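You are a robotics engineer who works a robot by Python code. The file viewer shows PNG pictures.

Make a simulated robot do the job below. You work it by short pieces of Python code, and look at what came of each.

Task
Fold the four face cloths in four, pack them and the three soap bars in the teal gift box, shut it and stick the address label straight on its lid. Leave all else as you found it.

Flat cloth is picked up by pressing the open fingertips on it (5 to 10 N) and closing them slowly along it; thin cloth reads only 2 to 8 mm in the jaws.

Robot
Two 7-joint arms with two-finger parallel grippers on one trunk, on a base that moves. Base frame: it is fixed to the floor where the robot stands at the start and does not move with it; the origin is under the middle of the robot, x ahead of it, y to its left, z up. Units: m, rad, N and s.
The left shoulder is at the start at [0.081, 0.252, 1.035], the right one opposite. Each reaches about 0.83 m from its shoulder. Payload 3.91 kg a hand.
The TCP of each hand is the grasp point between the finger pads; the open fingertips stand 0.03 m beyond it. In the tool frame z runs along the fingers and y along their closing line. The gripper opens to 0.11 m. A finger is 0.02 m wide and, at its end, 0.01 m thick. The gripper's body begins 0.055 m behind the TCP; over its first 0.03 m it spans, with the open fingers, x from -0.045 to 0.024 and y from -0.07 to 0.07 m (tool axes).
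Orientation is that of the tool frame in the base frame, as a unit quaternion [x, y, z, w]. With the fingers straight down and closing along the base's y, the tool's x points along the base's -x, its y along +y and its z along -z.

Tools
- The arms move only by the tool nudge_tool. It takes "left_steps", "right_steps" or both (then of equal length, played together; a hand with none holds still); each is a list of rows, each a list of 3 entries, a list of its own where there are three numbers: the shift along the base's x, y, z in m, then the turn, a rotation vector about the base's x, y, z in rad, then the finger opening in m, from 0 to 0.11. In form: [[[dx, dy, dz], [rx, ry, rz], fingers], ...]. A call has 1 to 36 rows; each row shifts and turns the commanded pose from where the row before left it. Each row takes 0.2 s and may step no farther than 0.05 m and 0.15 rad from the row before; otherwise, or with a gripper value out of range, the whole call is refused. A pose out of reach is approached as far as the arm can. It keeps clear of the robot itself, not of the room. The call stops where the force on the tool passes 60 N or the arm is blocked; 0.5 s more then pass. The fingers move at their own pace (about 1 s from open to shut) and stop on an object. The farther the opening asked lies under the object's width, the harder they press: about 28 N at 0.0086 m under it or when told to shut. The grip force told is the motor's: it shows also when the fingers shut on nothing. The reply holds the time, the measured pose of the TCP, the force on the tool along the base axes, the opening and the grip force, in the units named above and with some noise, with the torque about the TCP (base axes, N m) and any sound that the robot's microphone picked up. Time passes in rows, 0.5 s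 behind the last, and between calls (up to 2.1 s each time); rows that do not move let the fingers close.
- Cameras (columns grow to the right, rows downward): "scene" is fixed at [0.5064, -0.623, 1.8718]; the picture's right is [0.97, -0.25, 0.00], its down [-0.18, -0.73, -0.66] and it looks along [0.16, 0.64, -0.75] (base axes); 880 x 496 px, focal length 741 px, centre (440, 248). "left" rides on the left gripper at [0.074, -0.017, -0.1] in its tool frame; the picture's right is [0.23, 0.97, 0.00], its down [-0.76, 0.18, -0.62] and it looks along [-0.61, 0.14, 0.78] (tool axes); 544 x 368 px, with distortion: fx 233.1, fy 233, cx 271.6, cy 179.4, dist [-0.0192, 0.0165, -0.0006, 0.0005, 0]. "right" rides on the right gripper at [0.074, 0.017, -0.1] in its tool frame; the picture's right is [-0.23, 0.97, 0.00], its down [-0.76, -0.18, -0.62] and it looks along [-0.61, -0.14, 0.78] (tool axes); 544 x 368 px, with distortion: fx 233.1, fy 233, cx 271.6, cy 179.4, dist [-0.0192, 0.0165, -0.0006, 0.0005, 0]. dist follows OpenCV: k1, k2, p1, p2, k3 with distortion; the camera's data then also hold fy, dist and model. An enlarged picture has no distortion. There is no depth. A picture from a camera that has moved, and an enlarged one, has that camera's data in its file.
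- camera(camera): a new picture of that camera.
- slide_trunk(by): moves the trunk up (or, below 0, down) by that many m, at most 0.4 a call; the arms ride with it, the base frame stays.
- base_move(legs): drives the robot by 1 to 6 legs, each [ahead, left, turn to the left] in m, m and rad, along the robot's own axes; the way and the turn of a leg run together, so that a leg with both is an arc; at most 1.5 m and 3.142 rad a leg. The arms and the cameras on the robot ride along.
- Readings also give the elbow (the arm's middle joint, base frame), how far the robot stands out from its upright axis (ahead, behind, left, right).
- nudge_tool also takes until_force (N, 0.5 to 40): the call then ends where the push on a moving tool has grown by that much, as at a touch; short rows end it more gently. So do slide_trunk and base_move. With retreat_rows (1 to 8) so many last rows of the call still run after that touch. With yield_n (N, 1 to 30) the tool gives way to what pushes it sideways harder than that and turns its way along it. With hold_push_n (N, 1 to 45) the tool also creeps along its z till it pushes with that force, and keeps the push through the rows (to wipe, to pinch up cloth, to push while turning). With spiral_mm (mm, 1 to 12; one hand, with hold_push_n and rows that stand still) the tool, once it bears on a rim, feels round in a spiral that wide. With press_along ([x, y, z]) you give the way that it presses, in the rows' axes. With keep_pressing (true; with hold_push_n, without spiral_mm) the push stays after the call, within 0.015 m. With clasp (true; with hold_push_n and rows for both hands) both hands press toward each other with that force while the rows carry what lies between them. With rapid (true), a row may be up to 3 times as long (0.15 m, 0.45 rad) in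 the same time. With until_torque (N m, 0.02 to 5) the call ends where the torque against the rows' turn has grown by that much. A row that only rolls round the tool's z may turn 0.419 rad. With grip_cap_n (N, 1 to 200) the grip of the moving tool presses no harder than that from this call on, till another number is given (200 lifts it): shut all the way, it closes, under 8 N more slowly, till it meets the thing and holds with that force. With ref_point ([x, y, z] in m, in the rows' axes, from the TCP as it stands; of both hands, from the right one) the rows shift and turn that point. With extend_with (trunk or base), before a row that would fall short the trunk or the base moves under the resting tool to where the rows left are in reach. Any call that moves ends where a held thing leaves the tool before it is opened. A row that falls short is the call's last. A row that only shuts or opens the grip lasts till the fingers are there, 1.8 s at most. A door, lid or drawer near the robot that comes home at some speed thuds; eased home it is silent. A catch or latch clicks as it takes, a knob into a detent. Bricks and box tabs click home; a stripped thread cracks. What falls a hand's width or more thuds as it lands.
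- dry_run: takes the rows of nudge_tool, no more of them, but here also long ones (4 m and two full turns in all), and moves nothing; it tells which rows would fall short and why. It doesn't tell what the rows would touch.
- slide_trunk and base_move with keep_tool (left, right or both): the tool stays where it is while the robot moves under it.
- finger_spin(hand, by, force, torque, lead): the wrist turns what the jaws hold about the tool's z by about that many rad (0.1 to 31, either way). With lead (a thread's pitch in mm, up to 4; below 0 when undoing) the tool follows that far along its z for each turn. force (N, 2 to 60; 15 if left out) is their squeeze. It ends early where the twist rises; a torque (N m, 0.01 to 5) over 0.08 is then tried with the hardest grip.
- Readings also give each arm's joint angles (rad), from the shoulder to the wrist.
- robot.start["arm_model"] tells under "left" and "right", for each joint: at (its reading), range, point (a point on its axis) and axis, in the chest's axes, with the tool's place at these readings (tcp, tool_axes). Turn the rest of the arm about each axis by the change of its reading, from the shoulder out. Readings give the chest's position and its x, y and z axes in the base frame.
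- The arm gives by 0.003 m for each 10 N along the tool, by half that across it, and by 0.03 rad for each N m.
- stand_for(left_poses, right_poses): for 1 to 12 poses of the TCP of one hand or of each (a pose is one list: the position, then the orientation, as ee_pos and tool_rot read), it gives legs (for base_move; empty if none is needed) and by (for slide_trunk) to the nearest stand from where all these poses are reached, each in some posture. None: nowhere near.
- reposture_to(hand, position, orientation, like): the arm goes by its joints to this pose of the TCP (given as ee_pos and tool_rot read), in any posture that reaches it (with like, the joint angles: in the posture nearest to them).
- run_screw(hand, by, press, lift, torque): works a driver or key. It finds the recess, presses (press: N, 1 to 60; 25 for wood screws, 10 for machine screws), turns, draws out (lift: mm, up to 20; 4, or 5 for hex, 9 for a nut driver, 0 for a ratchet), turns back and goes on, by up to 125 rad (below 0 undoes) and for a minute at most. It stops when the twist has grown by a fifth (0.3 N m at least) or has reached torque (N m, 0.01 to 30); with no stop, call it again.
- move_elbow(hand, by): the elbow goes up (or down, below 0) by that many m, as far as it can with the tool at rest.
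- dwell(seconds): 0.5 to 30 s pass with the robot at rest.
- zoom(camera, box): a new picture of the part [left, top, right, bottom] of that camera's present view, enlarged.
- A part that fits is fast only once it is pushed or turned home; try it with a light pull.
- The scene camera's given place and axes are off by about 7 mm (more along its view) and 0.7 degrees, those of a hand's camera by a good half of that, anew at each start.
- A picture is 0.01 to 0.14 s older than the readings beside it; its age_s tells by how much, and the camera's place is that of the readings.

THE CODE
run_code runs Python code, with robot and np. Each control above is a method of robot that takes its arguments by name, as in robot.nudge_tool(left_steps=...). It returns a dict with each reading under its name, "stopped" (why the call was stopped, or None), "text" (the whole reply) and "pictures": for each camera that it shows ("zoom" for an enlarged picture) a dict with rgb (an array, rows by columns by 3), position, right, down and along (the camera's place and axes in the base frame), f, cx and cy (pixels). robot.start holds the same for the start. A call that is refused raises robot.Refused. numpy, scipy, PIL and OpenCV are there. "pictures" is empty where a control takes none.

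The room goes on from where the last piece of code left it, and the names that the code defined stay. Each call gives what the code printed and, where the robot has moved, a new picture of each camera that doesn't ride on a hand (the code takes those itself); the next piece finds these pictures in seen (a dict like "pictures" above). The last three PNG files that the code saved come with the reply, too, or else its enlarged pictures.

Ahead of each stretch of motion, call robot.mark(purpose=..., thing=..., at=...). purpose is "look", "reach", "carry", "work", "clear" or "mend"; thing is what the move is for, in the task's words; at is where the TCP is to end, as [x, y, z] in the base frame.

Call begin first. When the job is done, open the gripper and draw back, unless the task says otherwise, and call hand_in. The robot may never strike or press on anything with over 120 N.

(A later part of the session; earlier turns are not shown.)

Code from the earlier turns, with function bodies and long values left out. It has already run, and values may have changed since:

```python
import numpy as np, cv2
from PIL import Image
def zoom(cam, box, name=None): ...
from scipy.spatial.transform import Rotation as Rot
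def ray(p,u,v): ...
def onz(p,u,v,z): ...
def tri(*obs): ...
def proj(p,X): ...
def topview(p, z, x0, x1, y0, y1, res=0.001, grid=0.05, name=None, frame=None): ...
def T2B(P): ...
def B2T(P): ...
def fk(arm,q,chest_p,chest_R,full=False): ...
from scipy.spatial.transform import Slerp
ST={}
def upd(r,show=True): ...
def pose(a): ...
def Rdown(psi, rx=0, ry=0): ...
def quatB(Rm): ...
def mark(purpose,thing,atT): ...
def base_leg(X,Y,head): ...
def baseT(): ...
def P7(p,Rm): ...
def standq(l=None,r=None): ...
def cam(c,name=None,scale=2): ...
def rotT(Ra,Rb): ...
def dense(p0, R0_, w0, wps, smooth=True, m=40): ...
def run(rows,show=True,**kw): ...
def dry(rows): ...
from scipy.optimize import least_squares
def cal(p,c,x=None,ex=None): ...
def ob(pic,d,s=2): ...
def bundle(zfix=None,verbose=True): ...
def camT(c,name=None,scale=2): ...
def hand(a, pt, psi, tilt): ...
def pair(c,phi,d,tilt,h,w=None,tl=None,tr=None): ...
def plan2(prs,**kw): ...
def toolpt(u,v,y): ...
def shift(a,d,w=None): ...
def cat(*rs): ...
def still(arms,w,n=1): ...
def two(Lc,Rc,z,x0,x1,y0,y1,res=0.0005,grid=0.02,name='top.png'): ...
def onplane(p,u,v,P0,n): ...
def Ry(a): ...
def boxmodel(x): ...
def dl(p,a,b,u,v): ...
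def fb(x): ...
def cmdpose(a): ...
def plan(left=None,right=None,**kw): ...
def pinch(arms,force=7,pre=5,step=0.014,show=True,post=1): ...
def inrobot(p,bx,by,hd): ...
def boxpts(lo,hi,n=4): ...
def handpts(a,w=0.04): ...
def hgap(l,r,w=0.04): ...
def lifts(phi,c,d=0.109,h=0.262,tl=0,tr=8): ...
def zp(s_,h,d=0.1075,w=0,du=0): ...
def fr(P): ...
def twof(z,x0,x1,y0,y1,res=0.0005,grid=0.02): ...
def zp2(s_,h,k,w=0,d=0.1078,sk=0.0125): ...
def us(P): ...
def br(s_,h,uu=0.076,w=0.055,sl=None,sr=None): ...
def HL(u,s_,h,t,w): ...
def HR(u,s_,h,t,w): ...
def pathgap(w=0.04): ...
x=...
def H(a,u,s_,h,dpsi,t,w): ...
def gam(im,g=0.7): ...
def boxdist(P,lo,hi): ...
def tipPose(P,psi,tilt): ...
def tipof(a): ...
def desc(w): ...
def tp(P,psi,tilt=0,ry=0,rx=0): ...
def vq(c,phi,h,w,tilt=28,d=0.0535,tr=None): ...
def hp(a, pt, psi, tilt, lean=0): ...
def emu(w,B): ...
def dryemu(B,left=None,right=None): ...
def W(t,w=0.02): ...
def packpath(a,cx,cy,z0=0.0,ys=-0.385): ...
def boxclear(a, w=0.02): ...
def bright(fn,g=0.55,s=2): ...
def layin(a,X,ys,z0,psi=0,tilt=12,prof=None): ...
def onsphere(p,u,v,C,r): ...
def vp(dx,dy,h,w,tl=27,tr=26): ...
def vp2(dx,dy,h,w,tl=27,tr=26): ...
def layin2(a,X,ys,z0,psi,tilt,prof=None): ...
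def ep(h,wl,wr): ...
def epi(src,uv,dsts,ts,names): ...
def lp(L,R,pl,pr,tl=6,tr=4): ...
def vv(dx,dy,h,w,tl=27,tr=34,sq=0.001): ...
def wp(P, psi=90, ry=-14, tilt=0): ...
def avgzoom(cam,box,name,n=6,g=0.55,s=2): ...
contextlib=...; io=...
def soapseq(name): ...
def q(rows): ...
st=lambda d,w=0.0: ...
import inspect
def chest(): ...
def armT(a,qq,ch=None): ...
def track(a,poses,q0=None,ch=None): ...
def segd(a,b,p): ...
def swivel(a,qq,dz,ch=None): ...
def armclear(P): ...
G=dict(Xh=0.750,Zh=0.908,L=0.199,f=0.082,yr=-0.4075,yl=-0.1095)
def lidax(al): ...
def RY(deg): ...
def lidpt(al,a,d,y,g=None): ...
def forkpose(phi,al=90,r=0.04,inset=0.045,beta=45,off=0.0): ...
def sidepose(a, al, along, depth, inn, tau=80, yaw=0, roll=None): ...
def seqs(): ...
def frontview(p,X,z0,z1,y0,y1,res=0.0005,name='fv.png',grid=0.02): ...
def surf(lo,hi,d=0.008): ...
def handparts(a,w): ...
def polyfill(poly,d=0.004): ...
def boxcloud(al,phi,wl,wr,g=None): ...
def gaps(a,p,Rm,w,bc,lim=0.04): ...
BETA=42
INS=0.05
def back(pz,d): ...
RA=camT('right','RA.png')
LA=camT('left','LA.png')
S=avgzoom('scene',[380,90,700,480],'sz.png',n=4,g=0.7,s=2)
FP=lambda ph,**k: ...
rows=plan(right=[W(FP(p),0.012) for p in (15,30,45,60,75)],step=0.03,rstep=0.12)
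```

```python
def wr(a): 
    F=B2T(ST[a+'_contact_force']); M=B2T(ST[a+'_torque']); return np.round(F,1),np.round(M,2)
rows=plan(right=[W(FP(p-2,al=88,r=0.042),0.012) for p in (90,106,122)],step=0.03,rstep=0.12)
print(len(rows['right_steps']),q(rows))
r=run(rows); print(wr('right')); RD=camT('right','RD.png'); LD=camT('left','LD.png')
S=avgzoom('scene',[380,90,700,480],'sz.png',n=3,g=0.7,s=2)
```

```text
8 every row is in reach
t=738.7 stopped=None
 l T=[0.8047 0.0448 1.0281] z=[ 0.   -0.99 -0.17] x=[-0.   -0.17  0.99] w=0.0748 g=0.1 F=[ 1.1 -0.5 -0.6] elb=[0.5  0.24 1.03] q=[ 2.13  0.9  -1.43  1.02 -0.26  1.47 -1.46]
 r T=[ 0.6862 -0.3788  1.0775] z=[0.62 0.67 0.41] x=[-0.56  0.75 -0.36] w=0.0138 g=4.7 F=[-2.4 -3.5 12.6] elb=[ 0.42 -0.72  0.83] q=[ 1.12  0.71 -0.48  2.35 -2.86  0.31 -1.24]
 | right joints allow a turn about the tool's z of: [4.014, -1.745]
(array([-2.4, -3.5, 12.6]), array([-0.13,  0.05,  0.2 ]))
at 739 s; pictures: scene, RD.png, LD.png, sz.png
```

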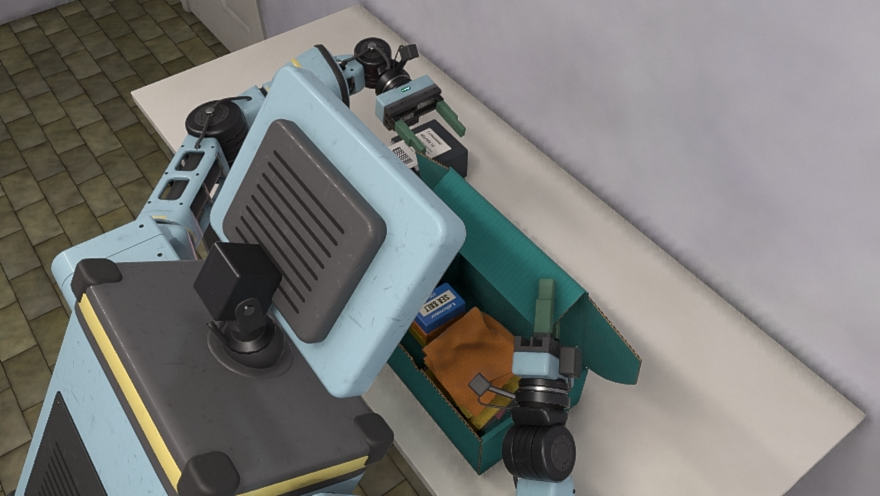

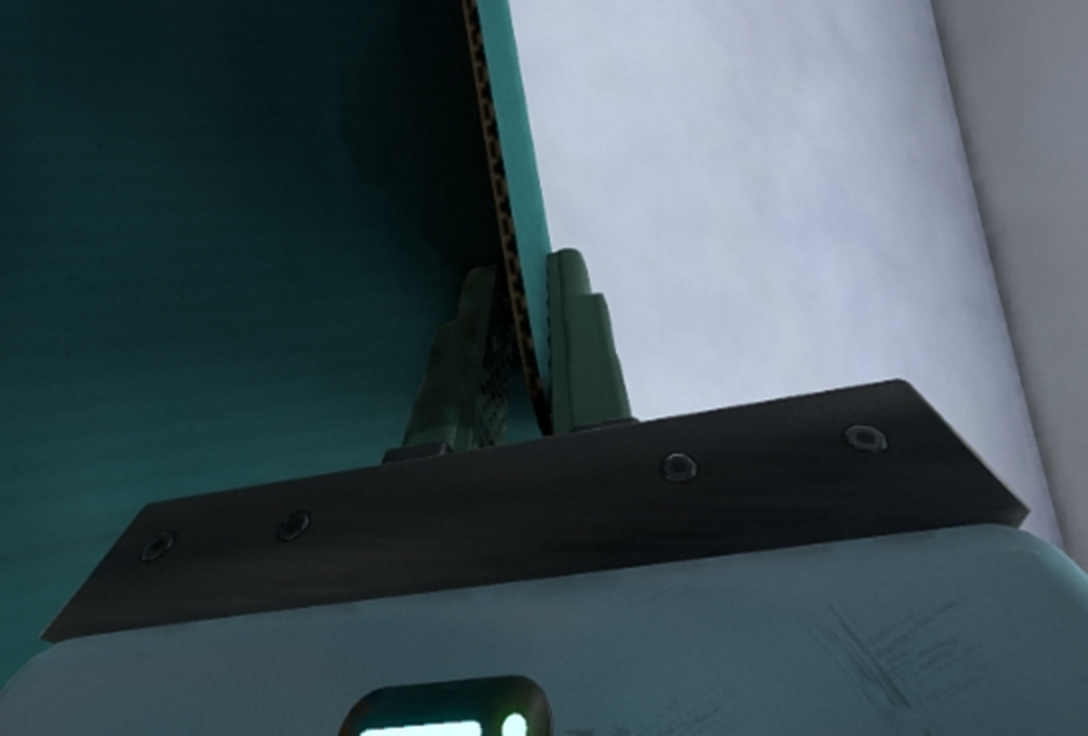

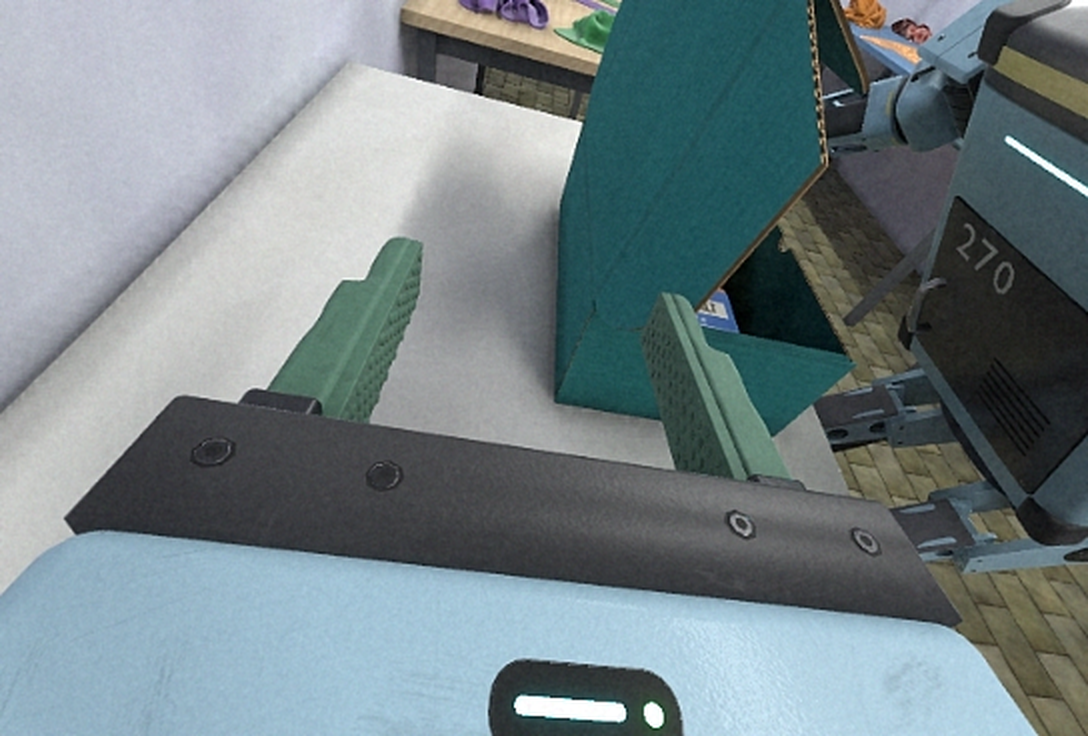

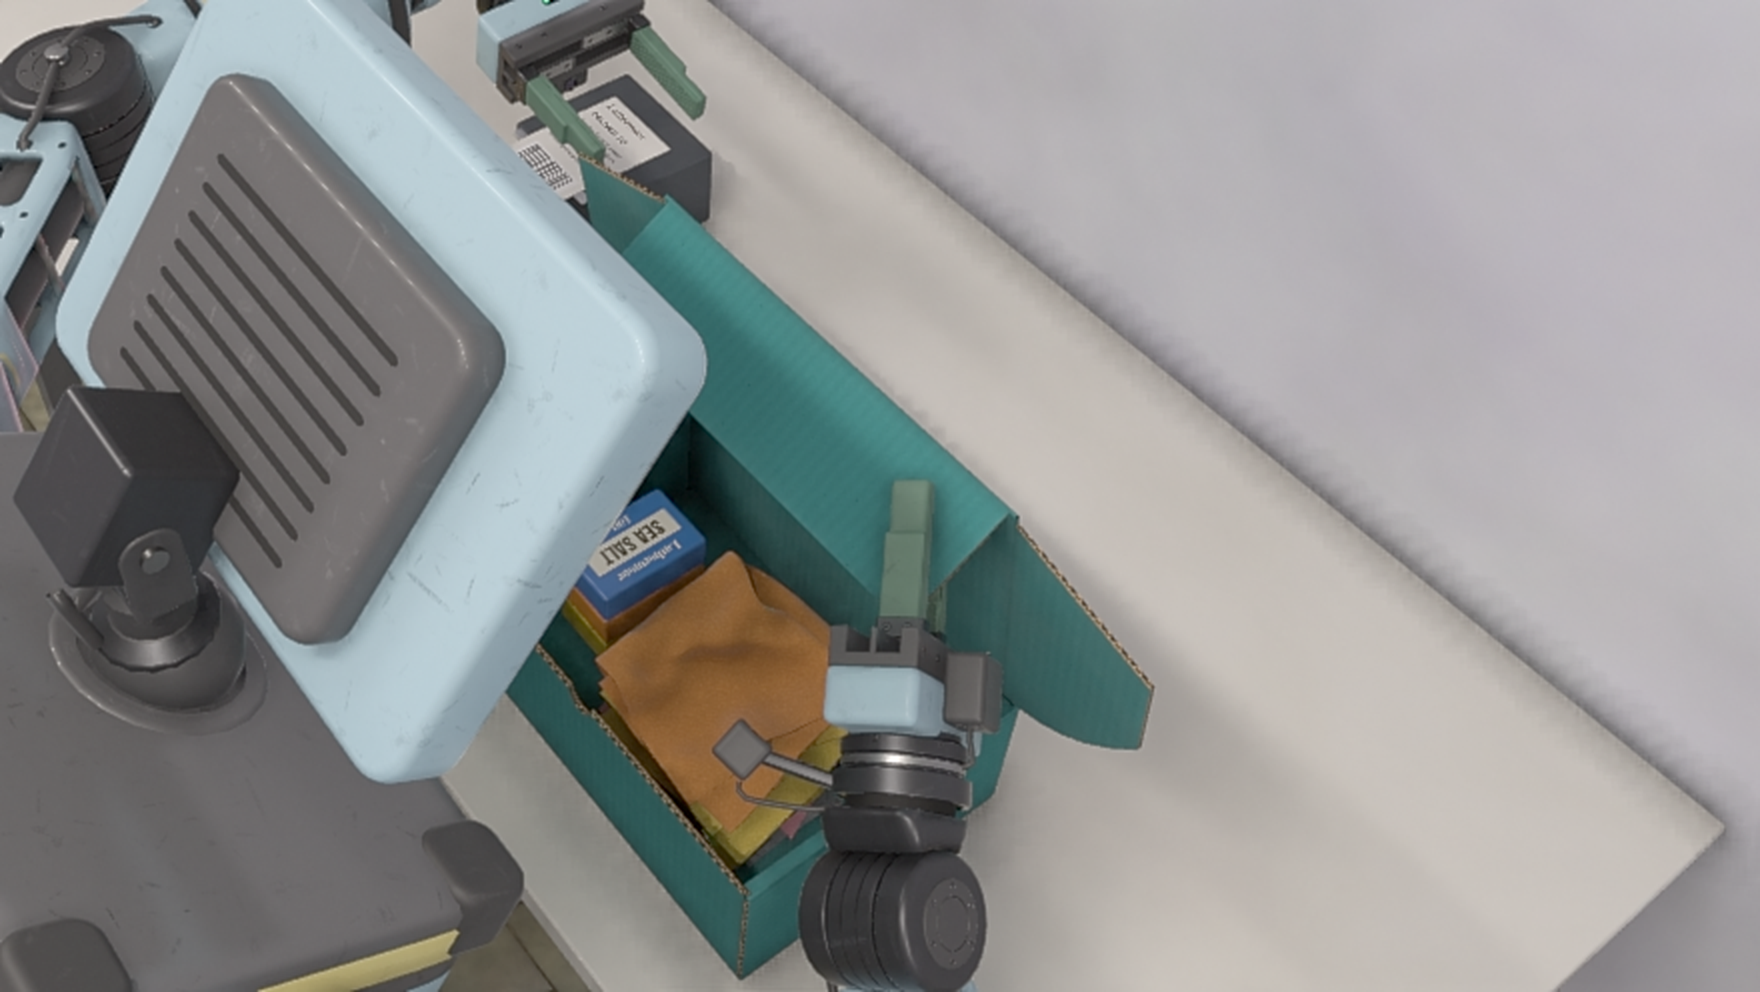

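```python
GS=dict(Xh=0.7545,Zh=0.9084,L=0.199,f=0.082,yr=-0.4095,yl=-0.1113)
def overlay(p,al,phi,wl,wr_,g=None,name='ov.png',s=2,dx=0,dy=0,yaw=0):
    g=g or GS; im=cv2.resize(p['rgb'],None,fx=s,fy=s,interpolation=cv2.INTER_CUBIC)
    for k,P in outlines(al,phi,wl,wr_,g,dx,dy,yaw).items():
        P=np.vstack([np.linspace(a,b,12) for a,b in zip(P[:-1],P[1:])])
        ok=((P-p['position'])@p['along'])>0.02
        for x in P[ok]:
            u,v=proj(p,x); 
            if abs(u)<5000 and abs(v)<5000: cv2.circle(im,(int((u+.5)*s),int((v+.5)*s)),1,(255,60,60),-1)
    Image.fromarray(im).save(name)
def outlines(al,phi,wl,wr_,g,dx=0,dy=0,yaw=0):
    e,n=lidax(al); H=np.array([g['Xh'],0,g['Zh']]); yv=np.array([0,1.,0]); yr,yl,L,f=g['yr'],g['yl'],g['L'],g['f']; o={}; A=np.array
    P=A([(0,yr),(L,yr),(L,yl),(0,yl),(0,yr)]); o['lid']=H+P[:,:1]*e+P[:,1:]*yv
    P=A([(0,yr+.005),(f-.018,yr+.005),(f,yr+.022),(f,yl-.022),(f-.018,yl-.004),(0,yl-.004)]); p=np.radians(phi)
    o['flap']=H+L*e+P[:,:1]*(e*np.cos(p)+n*np.sin(p))+P[:,1:]*yv
    Wg=A([(0.004,0),(0.005,0.012),(0.017,0.04),(0.045,0.067),(0.092,0.097),(0.16,0.097),(0.194,0)])
    for k,s,y,w in(('wl',1,yl,wl),('wr',-1,yr,wr_)):
        w=np.radians(w); o[k]=H+y*yv+Wg[:,:1]*e+Wg[:,1:]*(s*yv*np.cos(w)+n*np.sin(w))
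    x0,x1,z=g['Xh']-0.2035,g['Xh']+0.002,g['Zh']
    o['rim']=A([(x1,yl+.0106,z),(x0,yl+.0106,z),(x0,yr-.0115,z),(x1,yr-.0115,z),(x1,yr-.0115,.8),(x0,yr-.0115,.8),(x0,yl+.0106,.8)])
    c=A([g['Xh']-0.1,(yr+yl)/2,0]); Rz=Rot.from_euler('z',yaw,degrees=True).as_matrix()
    return {k:(v-c)@Rz.T+c+[dx,dy,0] for k,v in o.items()}
def px(p,P,s=2): return (np.array(proj(p,P))+.5)*s
def fitang(p,obs,x0,free,g=None,s=2):
    # obs: (part,index,(u,v)) for corners, or (part,(i,j),(u,v)) for a point on an edge
    g=g or GS; names=['al','phi','wl','wr','dx','dy','yaw']; x0=dict(dict(dx=0,dy=0,yaw=0),**x0)
    def res(z):
        x=dict(x0,**dict(zip(free,z))); o=outlines(x['al'],x['phi'],x['wl'],x['wr'],g,x['dx'],x['dy'],x['yaw']); r_=[]
        for k,i,uv in obs:
            if isinstance(i,tuple):
                a,b=px(p,o[k][i[0]],s),px(p,o[k][i[1]],s); d=(b-a)/np.linalg.norm(b-a); e_=np.array(uv)-a; r_.append(d[0]*e_[1]-d[1]*e_[0])
            else: r_+=list(px(p,o[k][i],s)-uv)
        return np.array(r_)
    so=least_squares(res,[x0[k] for k in free],x_scale=[0.003 if k in('dx','dy') else 1 for k in free]); print('res',np.round(so.fun,1))
    return dict(x0,**{k:round(float(v),4) for k,v in zip(free,so.x)})
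x=fitang(S,[('lid',1,(1017,515)),('lid',2,(664,197)),('wr',5,(1154,687)),('flap',(0,1),(940,583)),('flap',(2,3),(800,515)),('flap',(2,3),(860,575))],dict(al=84,phi=110,wl=0,wr=0),['al','phi'])
print(x); overlay(S,x['al'],x['phi'],0,0)
```

```text
Traceback (most recent call last):
  File "code291", line 36, in <module>
    x=fitang(S,[('lid',1,(1017,515)),('lid',2,(664,197)),('wr',5,(1154,687)),('flap',(0,1),(940,583)),('flap',(2,3),(800,515)),('flap',(2,3),(860,575))],dict(al=84,phi=110,wl=0,wr=0),['al','phi'])
  File "code291", line 34, in fitang
    so=least_squares(res,[x0[k] for k in free],x_scale=[0.003 if k in('dx','dy') else 1 for k in free]); print('res',np.round(so.fun,1))
  File "code291", line 31, in res
    a,b=px(p,o[k][i[0]],s),px(p,o[k][i[1]],s); d=(b-a)/np.linalg.norm(b-a); e_=np.array(uv)-a; r_.append(d[0]*e_[1]-d[1]*e_[0])
                                                                                                              ~~^^^
IndexError: index 1 is out of bounds for axis 0 with size 1
at 739 s; pictures: none, as the robot has not moved
```

```python
def pj(p,P): return np.array(proj(p,P)).reshape(-1)[:2]
def px(p,P,s=2): return (pj(p,P)+.5)*s
def overlay(p,al,phi,wl,wr,g=None,name='ov.png',s=2,dx=0,dy=0,yaw=0):
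    g=g or GS; im=cv2.resize(p['rgb'],None,fx=s,fy=s,interpolation=cv2.INTER_CUBIC)
    for k,P in outlines(al,phi,wl,wr,g,dx,dy,yaw).items():
        P=np.vstack([np.linspace(a,b,12) for a,b in zip(P[:-1],P[1:])])
        ok=((P-p['position'])@p['along'])>0.02
        for x in P[ok]:
            u,v=px(p,x,s)
            if abs(u)<5000 and abs(v)<5000: cv2.circle(im,(int(u),int(v)),2,(255,60,60),-1)
    Image.fromarray(im).save(name)
x=fitang(S,[('lid',1,(1017,515)),('lid',2,(664,197)),('wr',5,(1154,687)),('flap',(0,1),(940,583)),('flap',(2,3),(800,515)),('flap',(2,3),(860,575))],dict(al=84,phi=110,wl=0,wr=0),['al','phi'])
print(x); overlay(S,**x)
```

```text
res [ 4.7  4.9  7.  -2.7 -0.7 -0.2 -5.3  2.9  3.7]
{'dx': 0, 'dy': 0, 'yaw': 0, 'al': 81.801, 'phi': 97.9518, 'wl': 0, 'wr': 0}
at 739 s; pictures: ov.png
```

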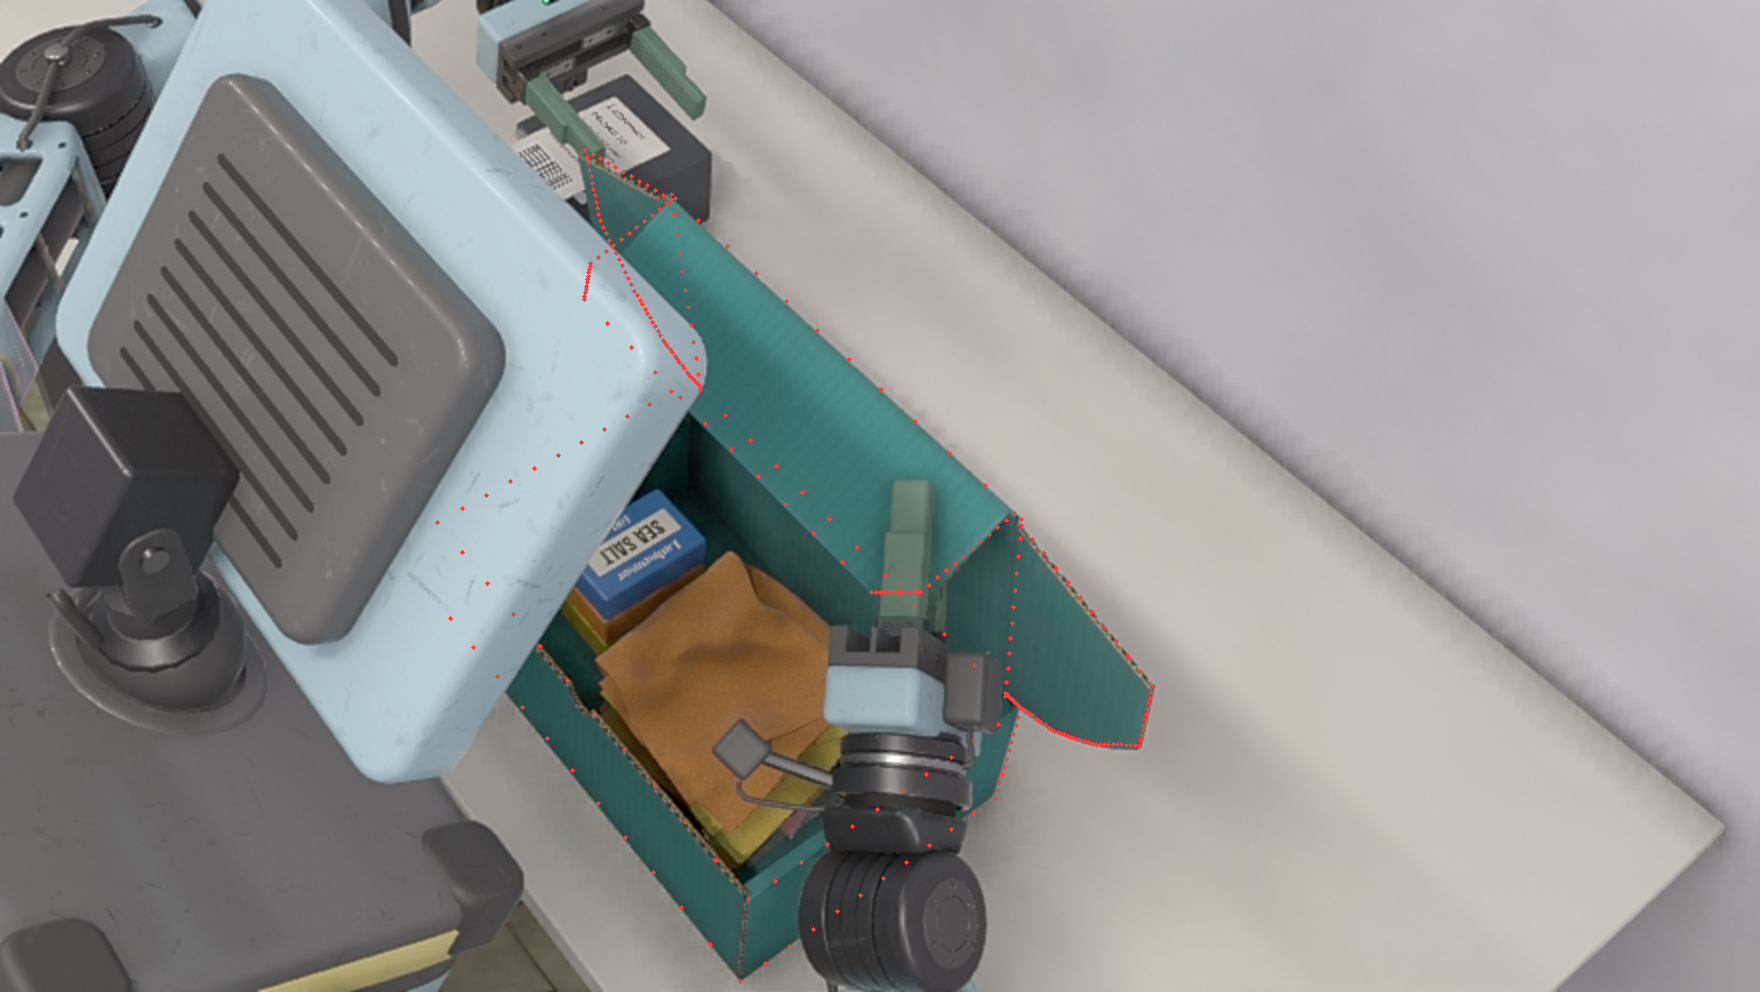

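```python
x=fitang(RD,[('flap',(2,3),(470,3)),('flap',(2,3),(520,305)),('lid',(1,2),(508,3)),('lid',(1,2),(549,240))],dict(al=82,phi=105,wl=0,wr=0),['al','phi'],g=G); print(x)
r=run(still(['right'],0.075,1)); r=robot.dwell(seconds=0.5); upd(r); print(wr('right'))
RE=camT('right','RE.png'); LE=camT('left','LE.png')
S=avgzoom('scene',[380,90,700,480],'sz.png',n=3,g=0.7,s=2)
```

```text
res [ 2.2 -2.4  0.9 -0.9]
{'dx': 0, 'dy': 0, 'yaw': 0, 'al': 78.1158, 'phi': 110.6046, 'wl': 0, 'wr': 0}
t=740.5 stopped=None
 l T=[0.8053 0.0449 1.0282] z=[ 0.   -0.99 -0.17] x=[-0.   -0.17  0.99] w=0.0748 g=0.1 F=[ 1.1 -0.3 -0.6] elb=[0.5  0.24 1.04] q=[ 2.13  0.9  -1.43  1.02 -0.26  1.47 -1.46]
 r T=[ 0.6844 -0.3781  1.0795] z=[0.62 0.67 0.41] x=[-0.56  0.74 -0.36] w=0.0756 g=1.2 F=[-0.9 -2.3  4.3] elb=[ 0.42 -0.72  0.83] q=[ 1.12  0.72 -0.48  2.35 -2.85  0.3  -1.24]
 | right joints allow a turn about the tool's z of: [3.84, -1.745]
t=741.0 stopped=None
 l T=[0.8053 0.0449 1.0282] z=[ 0.   -0.99 -0.17] x=[-0.   -0.17  0.99] w=0.0748 g=0.0 F=[ 1.  -0.2 -0.6] elb=[0.5  0.24 1.04] q=[ 2.13  0.9  -1.43  1.02 -0.26  1.47 -1.46]
 r T=[ 0.6847 -0.3781  1.0793] z=[0.62 0.67 0.41] x=[-0.56  0.74 -0.36] w=0.0756 g=1.1 F=[-1.  -2.2  4.4] elb=[ 0.42 -0.72  0.83] q=[ 1.12  0.72 -0.48  2.35 -2.85  0.3  -1.24]
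(array([-1. , -2.2,  4.4]), array([-0.32,  0.27,  0.16]))
at 741 s; pictures: scene, RE.png, LE.png, sz.png
```

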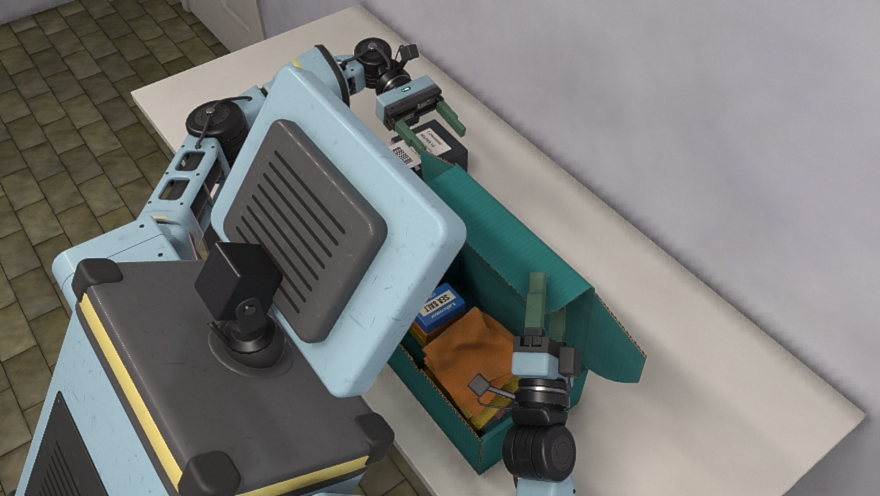

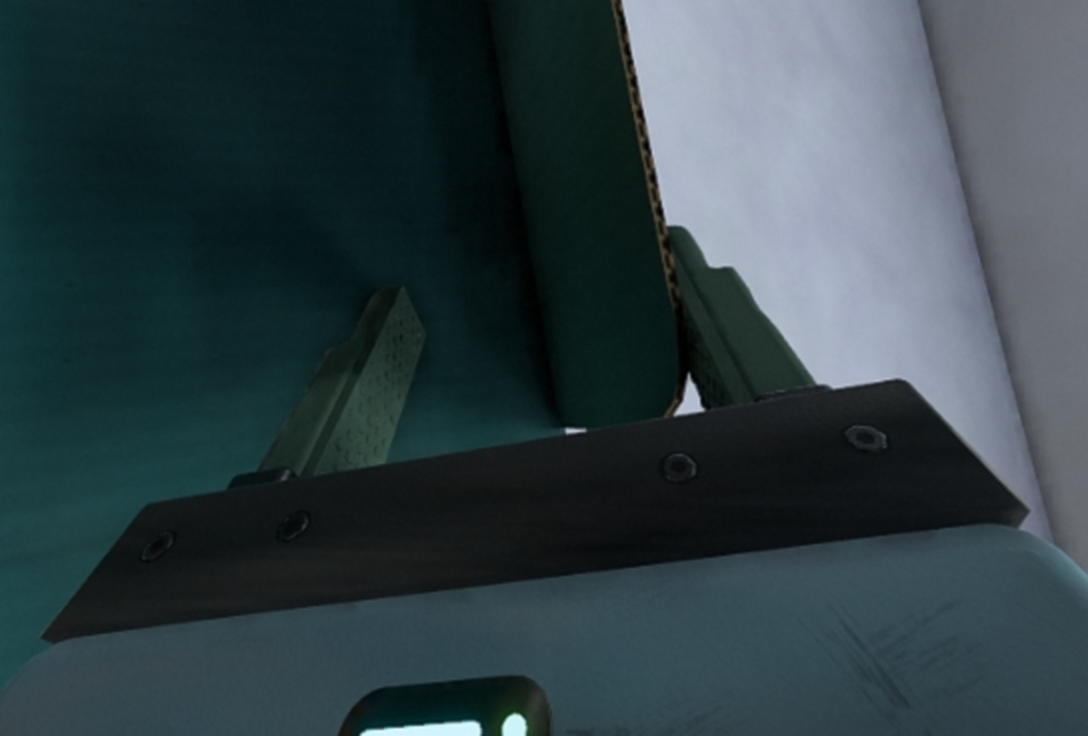

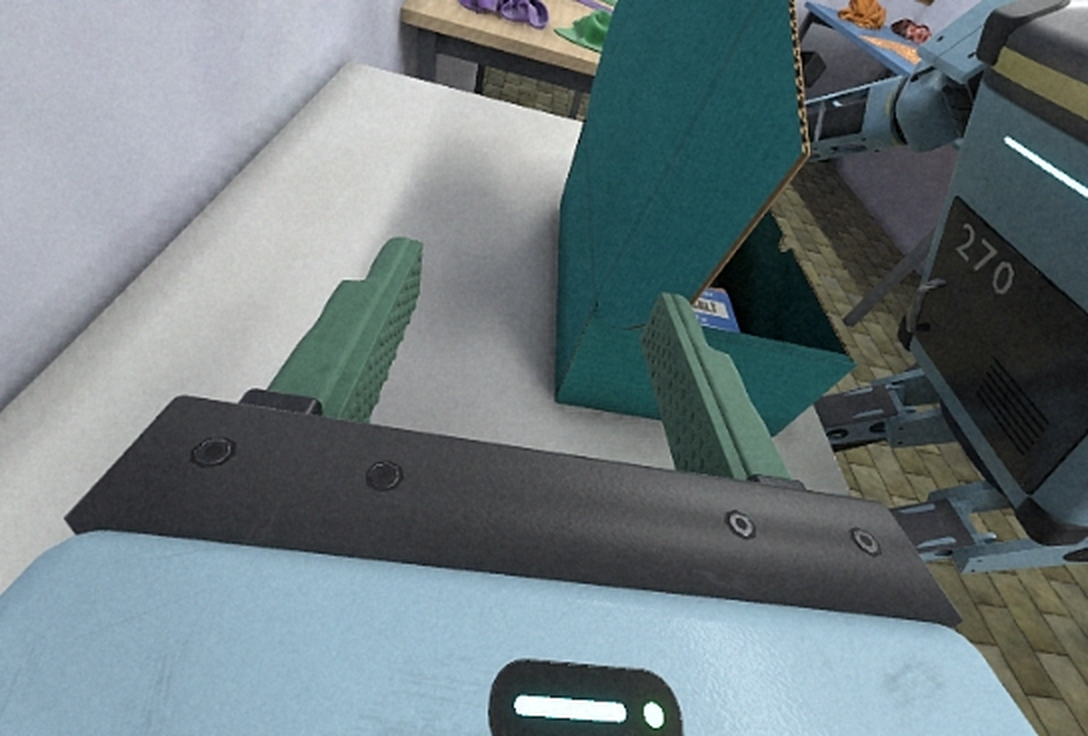

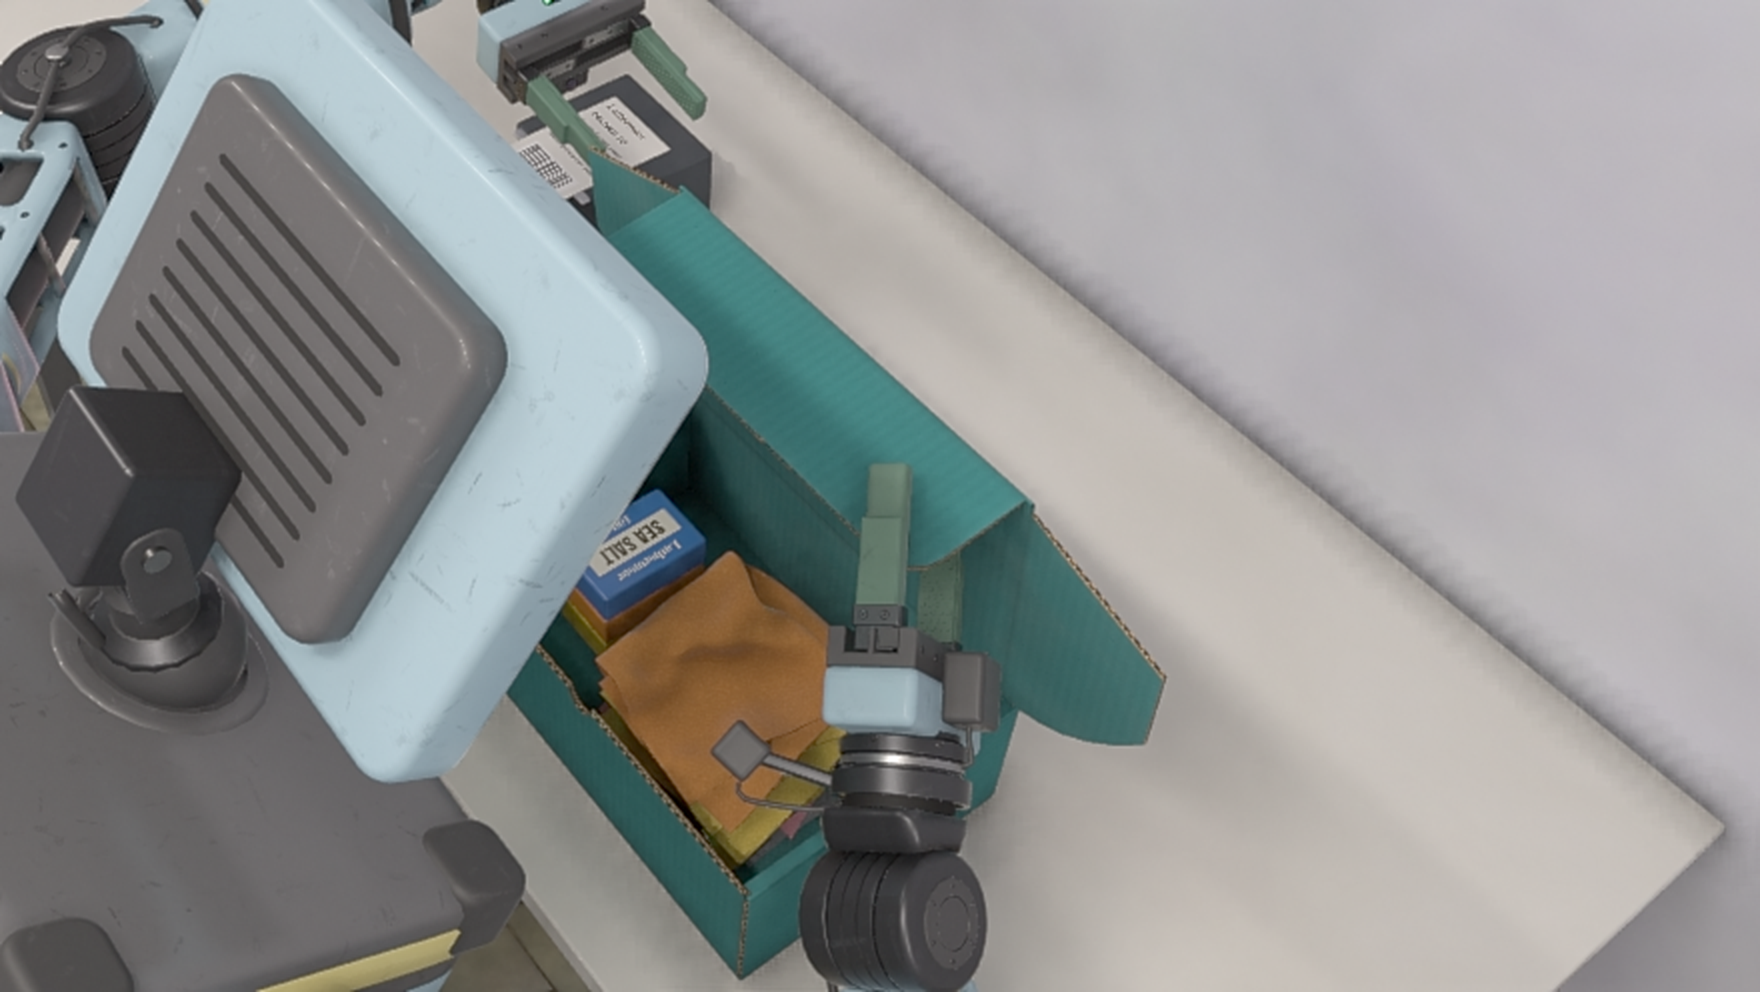

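```python
GH={'right':dict(G),'left':dict(G,Xh=0.746,yl=-0.117,Zh=0.914)}
OP=0.02
def wingpose(a,w,gam,al=90,along=0.135,d=0.052,tau=80,side=None,op=OP,g=None):
    # side: where the wing lies at the finger tips: -1 against the inner finger, +1 against the outer one
    g=g or GH[a]; s=1 if a=='left' else -1; wr_=np.radians(w)
    if side is None: side=np.clip((w-gam)/20.,-1,1)
    P=lidpt(al,along,d*np.sin(wr_),(g['yl'] if s>0 else g['yr'])+s*d*np.cos(wr_),g)
    Rm=Rot.from_euler('z',s*gam,degrees=True).as_matrix()@tp((0,0,0),270 if s>0 else 90,tau)[1]
    ga=np.radians(gam); out=np.array([np.cos(ga),s*np.sin(ga),0])   # toward the outer finger
    return P-out*side*(op/2-0.001)-Rm@[0,0,0.03],Rm
def wingseq(a,al0=88):
    return [W(back(wingpose(a,0,8,al0,side=0),0.07),0.045),W(wingpose(a,0,12,al0,side=0),OP)]+[W(wingpose(a,w,g_,al0),OP) for w,g_ in((8,28),(30,50),(58,78),(80,80),(98,80))]+[W(wingpose(a,98,80,al,tau=t),OP) for al,t in((75,82),(60,86),(46,90))]
print(ST['stands out (ahead, behind, left, right)'] if 'stands out (ahead, behind, left, right)' in ST else [ (k,ST[k]) for k in ST if 'stands' in k])
tuck=lambda a:[W(tp((0.50,-0.26+(0.06 if a=='left' else -0.06),1.0),270 if a=='left' else 90,20,ry=-25)),W(tp((0.555,-0.26+(0.06 if a=='left' else -0.06),0.925),270 if a=='left' else 90,20,ry=-25))]
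first=[W((pose('right')[0]+[-0.04,-0.03,0.03],pose('right')[1])),W(tp((0.66,-0.52,1.08),90,65,ry=-40))]
for B in [(0.183,-0.255,0),(0.13,-0.26,0),(0.09,-0.26,0)]:
    print(B)
    for nm,kw in (('R',dict(right=first+wingseq('right'))),('L',dict(left=wingseq('left')))):
        with contextlib.redirect_stdout(io.StringIO()):
            try: d=dryemu(B,**kw)['text']
            except Exception as e: d='ERR '+str(e)
        print('  ',nm,len(plan.tr[list(kw)[0]][0]),d[:400].replace('\n',' '))
```

```text
[('stands out', [0.68, 0.32, 0.57, 0.54])]
(0.183, -0.255, 0)
   R 35 right hand would fall short: row 29, 30, 31, 32, 33, 34 (row 29: joint 4 at its end (1 is at the shoulder); short by 0.004 m and 0.035 rad; the last pose is in reach with the trunk moved by 0.15 m; with extend_with the robot looks for a place from which the rows are in reach)
   L 22 left hand would fall short: row 15, 16, 17, 18, 19, 20, 21 (row 15: joint 4 at its end (1 is at the shoulder); short by 0.009 m and 0.087 rad; the last pose is in reach with the trunk moved by 0.15 m; with extend_with the robot looks for a place from which the rows are in reach)
(0.13, -0.26, 0)
   R 32 right hand would fall short: row 30, 31 (row 30: joint 4, 5 at its end (1 is at the shoulder); short by 0.049 m and 0.07 rad; the last pose is in reach with the trunk moved by 0.1 m; with extend_with the robot looks for a place from which the rows are in reach)
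   L 16 left hand would fall short: row 14, 15 (row 14: joint 4 at its end (1 is at the shoulder); short by 0.041 m and 0.07 rad; the last pose is in reach with the trunk moved by 0.1 m; with extend_with the robot looks for a place from which the rows are in reach)
(0.09, -0.26, 0)
   R 38 every row is in reach
   L 17 left hand would fall short: row 16 (row 16: joint 4 at its end (1 is at the shoulder); short by 0.03 m and 0.052 rad; the last pose is in reach with the trunk moved by 0.05 m; with extend_with the robot looks for a place from which the rows are in reach)
at 741 s; pictures: scene
```

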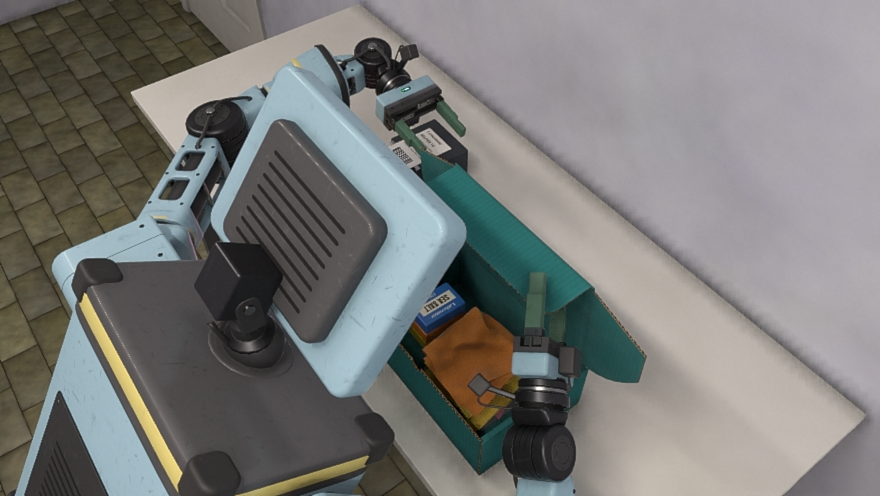

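```python
for B in [(0.07,-0.26,0),(0.05,-0.26,0),(0.03,-0.26,0)]:
    print(B)
    for nm,kw in (('R',dict(right=first+wingseq('right'))),('L',dict(left=wingseq('left')))):
        with contextlib.redirect_stdout(io.StringIO()):
            try: d=dryemu(B,**kw)['text']
            except Exception as e: d='ERR '+str(e)
        print('  ',nm,len(plan.tr[list(kw)[0]][0]),d[:300].replace('\n',' '))
for w,g_,al,t in [(0,12,88,80),(30,50,88,80),(58,78,88,80),(98,80,88,80),(98,80,60,86),(98,80,46,90),(98,80,40,90)]:
    print(w,al,gaps('right',*wingpose('right',w,g_,al,tau=t),OP,boxcloud(al,76,w,w),0.03))
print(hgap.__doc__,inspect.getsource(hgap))
```

```text
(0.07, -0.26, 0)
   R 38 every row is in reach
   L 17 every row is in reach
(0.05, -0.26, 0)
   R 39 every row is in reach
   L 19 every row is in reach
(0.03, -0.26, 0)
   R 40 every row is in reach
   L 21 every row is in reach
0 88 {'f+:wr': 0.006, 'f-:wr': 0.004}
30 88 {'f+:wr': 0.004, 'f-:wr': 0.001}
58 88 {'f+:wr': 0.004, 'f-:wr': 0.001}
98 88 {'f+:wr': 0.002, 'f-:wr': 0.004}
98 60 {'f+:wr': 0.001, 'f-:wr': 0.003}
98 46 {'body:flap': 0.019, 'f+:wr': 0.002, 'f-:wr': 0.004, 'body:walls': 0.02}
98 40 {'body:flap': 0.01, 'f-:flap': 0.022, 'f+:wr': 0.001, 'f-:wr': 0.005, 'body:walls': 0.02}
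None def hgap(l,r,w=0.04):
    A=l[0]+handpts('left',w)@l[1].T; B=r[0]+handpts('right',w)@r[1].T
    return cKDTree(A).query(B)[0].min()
at 741 s; pictures: scene
```

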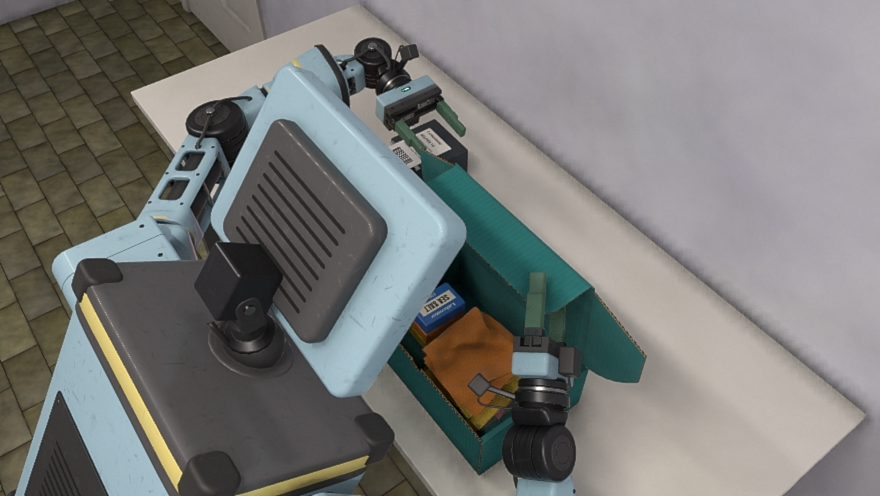

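```python
def sl(R0,R1,f): return Slerp([0,1],Rot.from_matrix(np.array([R0,R1])))(f).as_matrix()
def attip(P,Rm): return np.array(P,float)-Rm@[0,0,0.03],Rm
p0,R0=cmdpose('right'); t0=p0+R0@[0,0,0.03]
preRW=back(wingpose('right',0,8,88,side=0),0.075); preLW=back(wingpose('left',0,8,88,side=0),0.075)
print(t0,preRW[0]+preRW[1]@[0,0,.03],preLW[0]+preLW[1]@[0,0,.03])
R1=preRW[1]
wy=[W(attip(t0+[-0.012,-0.012,0.018],R0),0.075),W(attip(t0+[-0.045,-0.06,0.022],sl(R0,R1,0.12)),0.07),W(attip((0.655,-0.50,1.09),sl(R0,R1,0.45)),0.055),W(attip((0.695,-0.54,1.065),sl(R0,R1,0.8)),0.045),W(preRW,0.045)]
rows=plan(right=wy,step=0.04,rstep=0.14)
print(len(rows['right_steps']),q(rows))
bc=boxcloud(87,78,0,0)
for (p,Rm),(qq,P),row in zip(zip(*plan.tr['right']),track('right',list(zip(*plan.tr['right']))),[[0,0,0.075]]+rows['right_steps']):
    print(np.round(P[3],2),np.round(qq,2),gaps('right',p,Rm,row[2],bc,0.02))
```

```text
[ 0.7034 -0.3576  1.091 ] [ 0.7355 -0.5326  1.0559] [0.731  0.0081 1.0619]
18 every row is in reach
[ 0.42 -0.71  0.83] [ 1.12  0.71 -0.48  2.35 -2.86  0.3  -1.24] {'f-:lid': 0.008, 'f+:flap': 0.001}
[ 0.42 -0.73  0.84] [ 1.14  0.76 -0.44  2.39 -2.82  0.33 -1.21] {'f-:lid': 0.018, 'f+:flap': 0.01}
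[ 0.4  -0.76  0.86] [ 1.09  0.88 -0.33  2.48 -2.69  0.37 -1.1 ] {}
[ 0.37 -0.79  0.89] [ 1.01  1.03 -0.21  2.51 -2.55  0.34 -0.99] {}
[ 0.34 -0.81  0.93] [ 0.95  1.18 -0.14  2.5  -2.4   0.27 -0.9 ] {}
[ 0.31 -0.83  0.97] [ 0.84  1.35 -0.04  2.47 -2.26  0.15 -0.83] {}
[ 0.29 -0.84  1.03] [-0.22  1.54  0.95  2.43 -2.31 -0.02 -0.57] {}
[ 0.28 -0.84  1.05] [-1.11  1.51  1.86  2.39 -3.21 -0.13  0.48] {}
[ 0.27 -0.84  1.05] [-1.23  1.48  1.98  2.34 -3.35 -0.24  0.75] {}
[ 0.27 -0.84  1.05] [-1.28  1.47  2.04  2.29 -3.4  -0.35  0.92] {}
[ 0.27 -0.84  1.05] [-1.31  1.48  2.08  2.22 -3.43 -0.46  1.07] {}
[ 0.28 -0.84  1.05] [-1.33  1.52  2.11  2.14 -3.46 -0.58  1.21] {}
[ 0.29 -0.84  1.05] [-1.33  1.56  2.13  2.05 -3.49 -0.69  1.34] {}
[ 0.31 -0.84  1.04] [-1.33  1.62  2.13  1.96 -3.52 -0.8   1.46] {}
[ 0.33 -0.84  1.03] [-1.32  1.68  2.13  1.88 -3.54 -0.89  1.58] {}
[ 0.35 -0.83  1.03] [-1.3   1.75  2.12  1.79 -3.55 -0.99  1.69] {}
[ 0.38 -0.82  1.02] [-1.27  1.83  2.11  1.69 -3.56 -1.07  1.79] {}
[ 0.4  -0.81  1.02] [-1.25  1.91  2.09  1.59 -3.55 -1.16  1.89] {}
[ 0.41 -0.81  1.02] [-1.23  1.95  2.07  1.54 -3.55 -1.2   1.93] {}
at 741 s; pictures: scene
```

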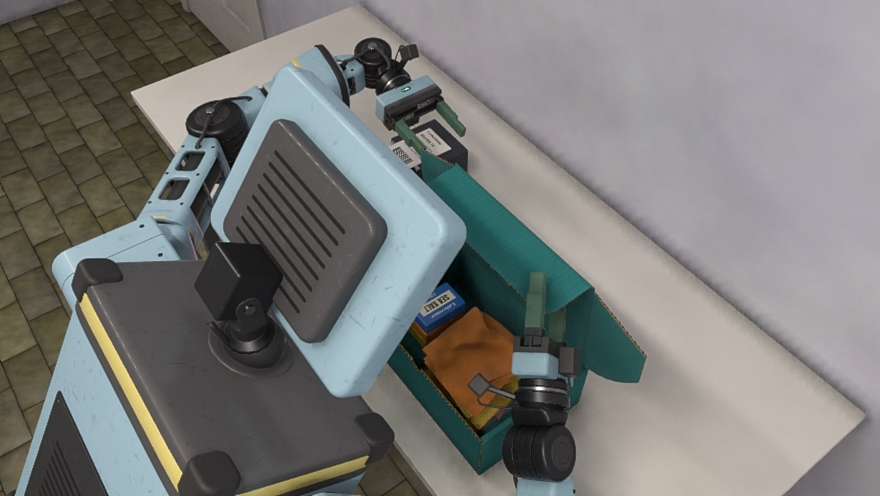

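```python
mark('clear','gift box',wy[1][0])
pl,Rl=cmdpose('left')
rows=plan(left=[W(((pl+preLW[0])/2+[0,0.003,0],sl(Rl,preLW[1],0.5)),0.06),W(preLW,0.045)],right=wy[:2],step=0.03)
print(q(rows),[gaps('left',p,Rm,0.07,boxcloud(87,78,0,0,GH['left']),0.02) for p,Rm in zip(*plan.tr['left'])])
r=run(rows)
mark('reach','gift box',preRW[0])
r=robot.base_move(legs=[base_leg(0.062,-0.26,0)],keep_tool='both'); upd(r); print(baseT(),wr('right'),wr('left'))
LF=camT('left','LF.png'); RF=camT('right','RF.png')
S=avgzoom('scene',[380,90,700,480],'sz.png',n=3,g=0.7,s=2)
```

```text
every row is in reach [{}, {}, {}, {}, {}, {}]
t=742.6 stopped=None
 l T=[0.7274 0.0376 1.067 ] z=[ 0.13 -0.98 -0.18] x=[ 0.02 -0.18  0.98] w=0.0448 g=0.1 F=[ 0.8 -0.4 -0.3] elb=[0.41 0.3  1.05] q=[ 2.17  1.22 -1.41  1.58 -0.28  1.13 -1.29]
 r T=[ 0.644  -0.4395  1.0974] z=[0.67 0.69 0.28] x=[-0.68  0.72 -0.16] w=0.0694 g=0.1 F=[-0.4 -2.   2.4] elb=[ 0.37 -0.78  0.87] q=[ 0.98  0.96 -0.16  2.5  -2.38  0.41 -1.18]
 | left joints allow a turn about the tool's z of: [1.92, -4.538] | right joints allow a turn about the tool's z of: [5.061, -2.269]
t=745.9 stopped=None
 l T=[0.7285 0.0363 1.0673] z=[ 0.13 -0.98 -0.17] x=[ 0.02 -0.17  0.98] w=0.0448 g=0.1 F=[ 1.  -0.7 -0.4] elb=[0.4  0.21 1.05] q=[ 2.2   0.81 -1.42  0.88 -0.3   1.4  -1.38]
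 r T=[ 0.6458 -0.4404  1.0972] z=[0.66 0.69 0.28] x=[-0.68  0.71 -0.16] w=0.0694 g=0.0 F=[-0.3 -1.8  1.8] elb=[ 0.32 -0.77  0.91] q=[ 1.4   0.92 -0.59  2.08 -2.17  0.21 -1.41]
(array([ 0.066 , -0.2643]), np.float64(-0.14622950761213174)) (array([-0.3, -1.8,  1.8]), array([-0.23,  0.18,  0.13])) (array([ 1. , -0.7, -0.4]), array([-0.06,  0.06, -0.14]))
at 746 s; pictures: scene, LF.png, RF.png, sz.png
```

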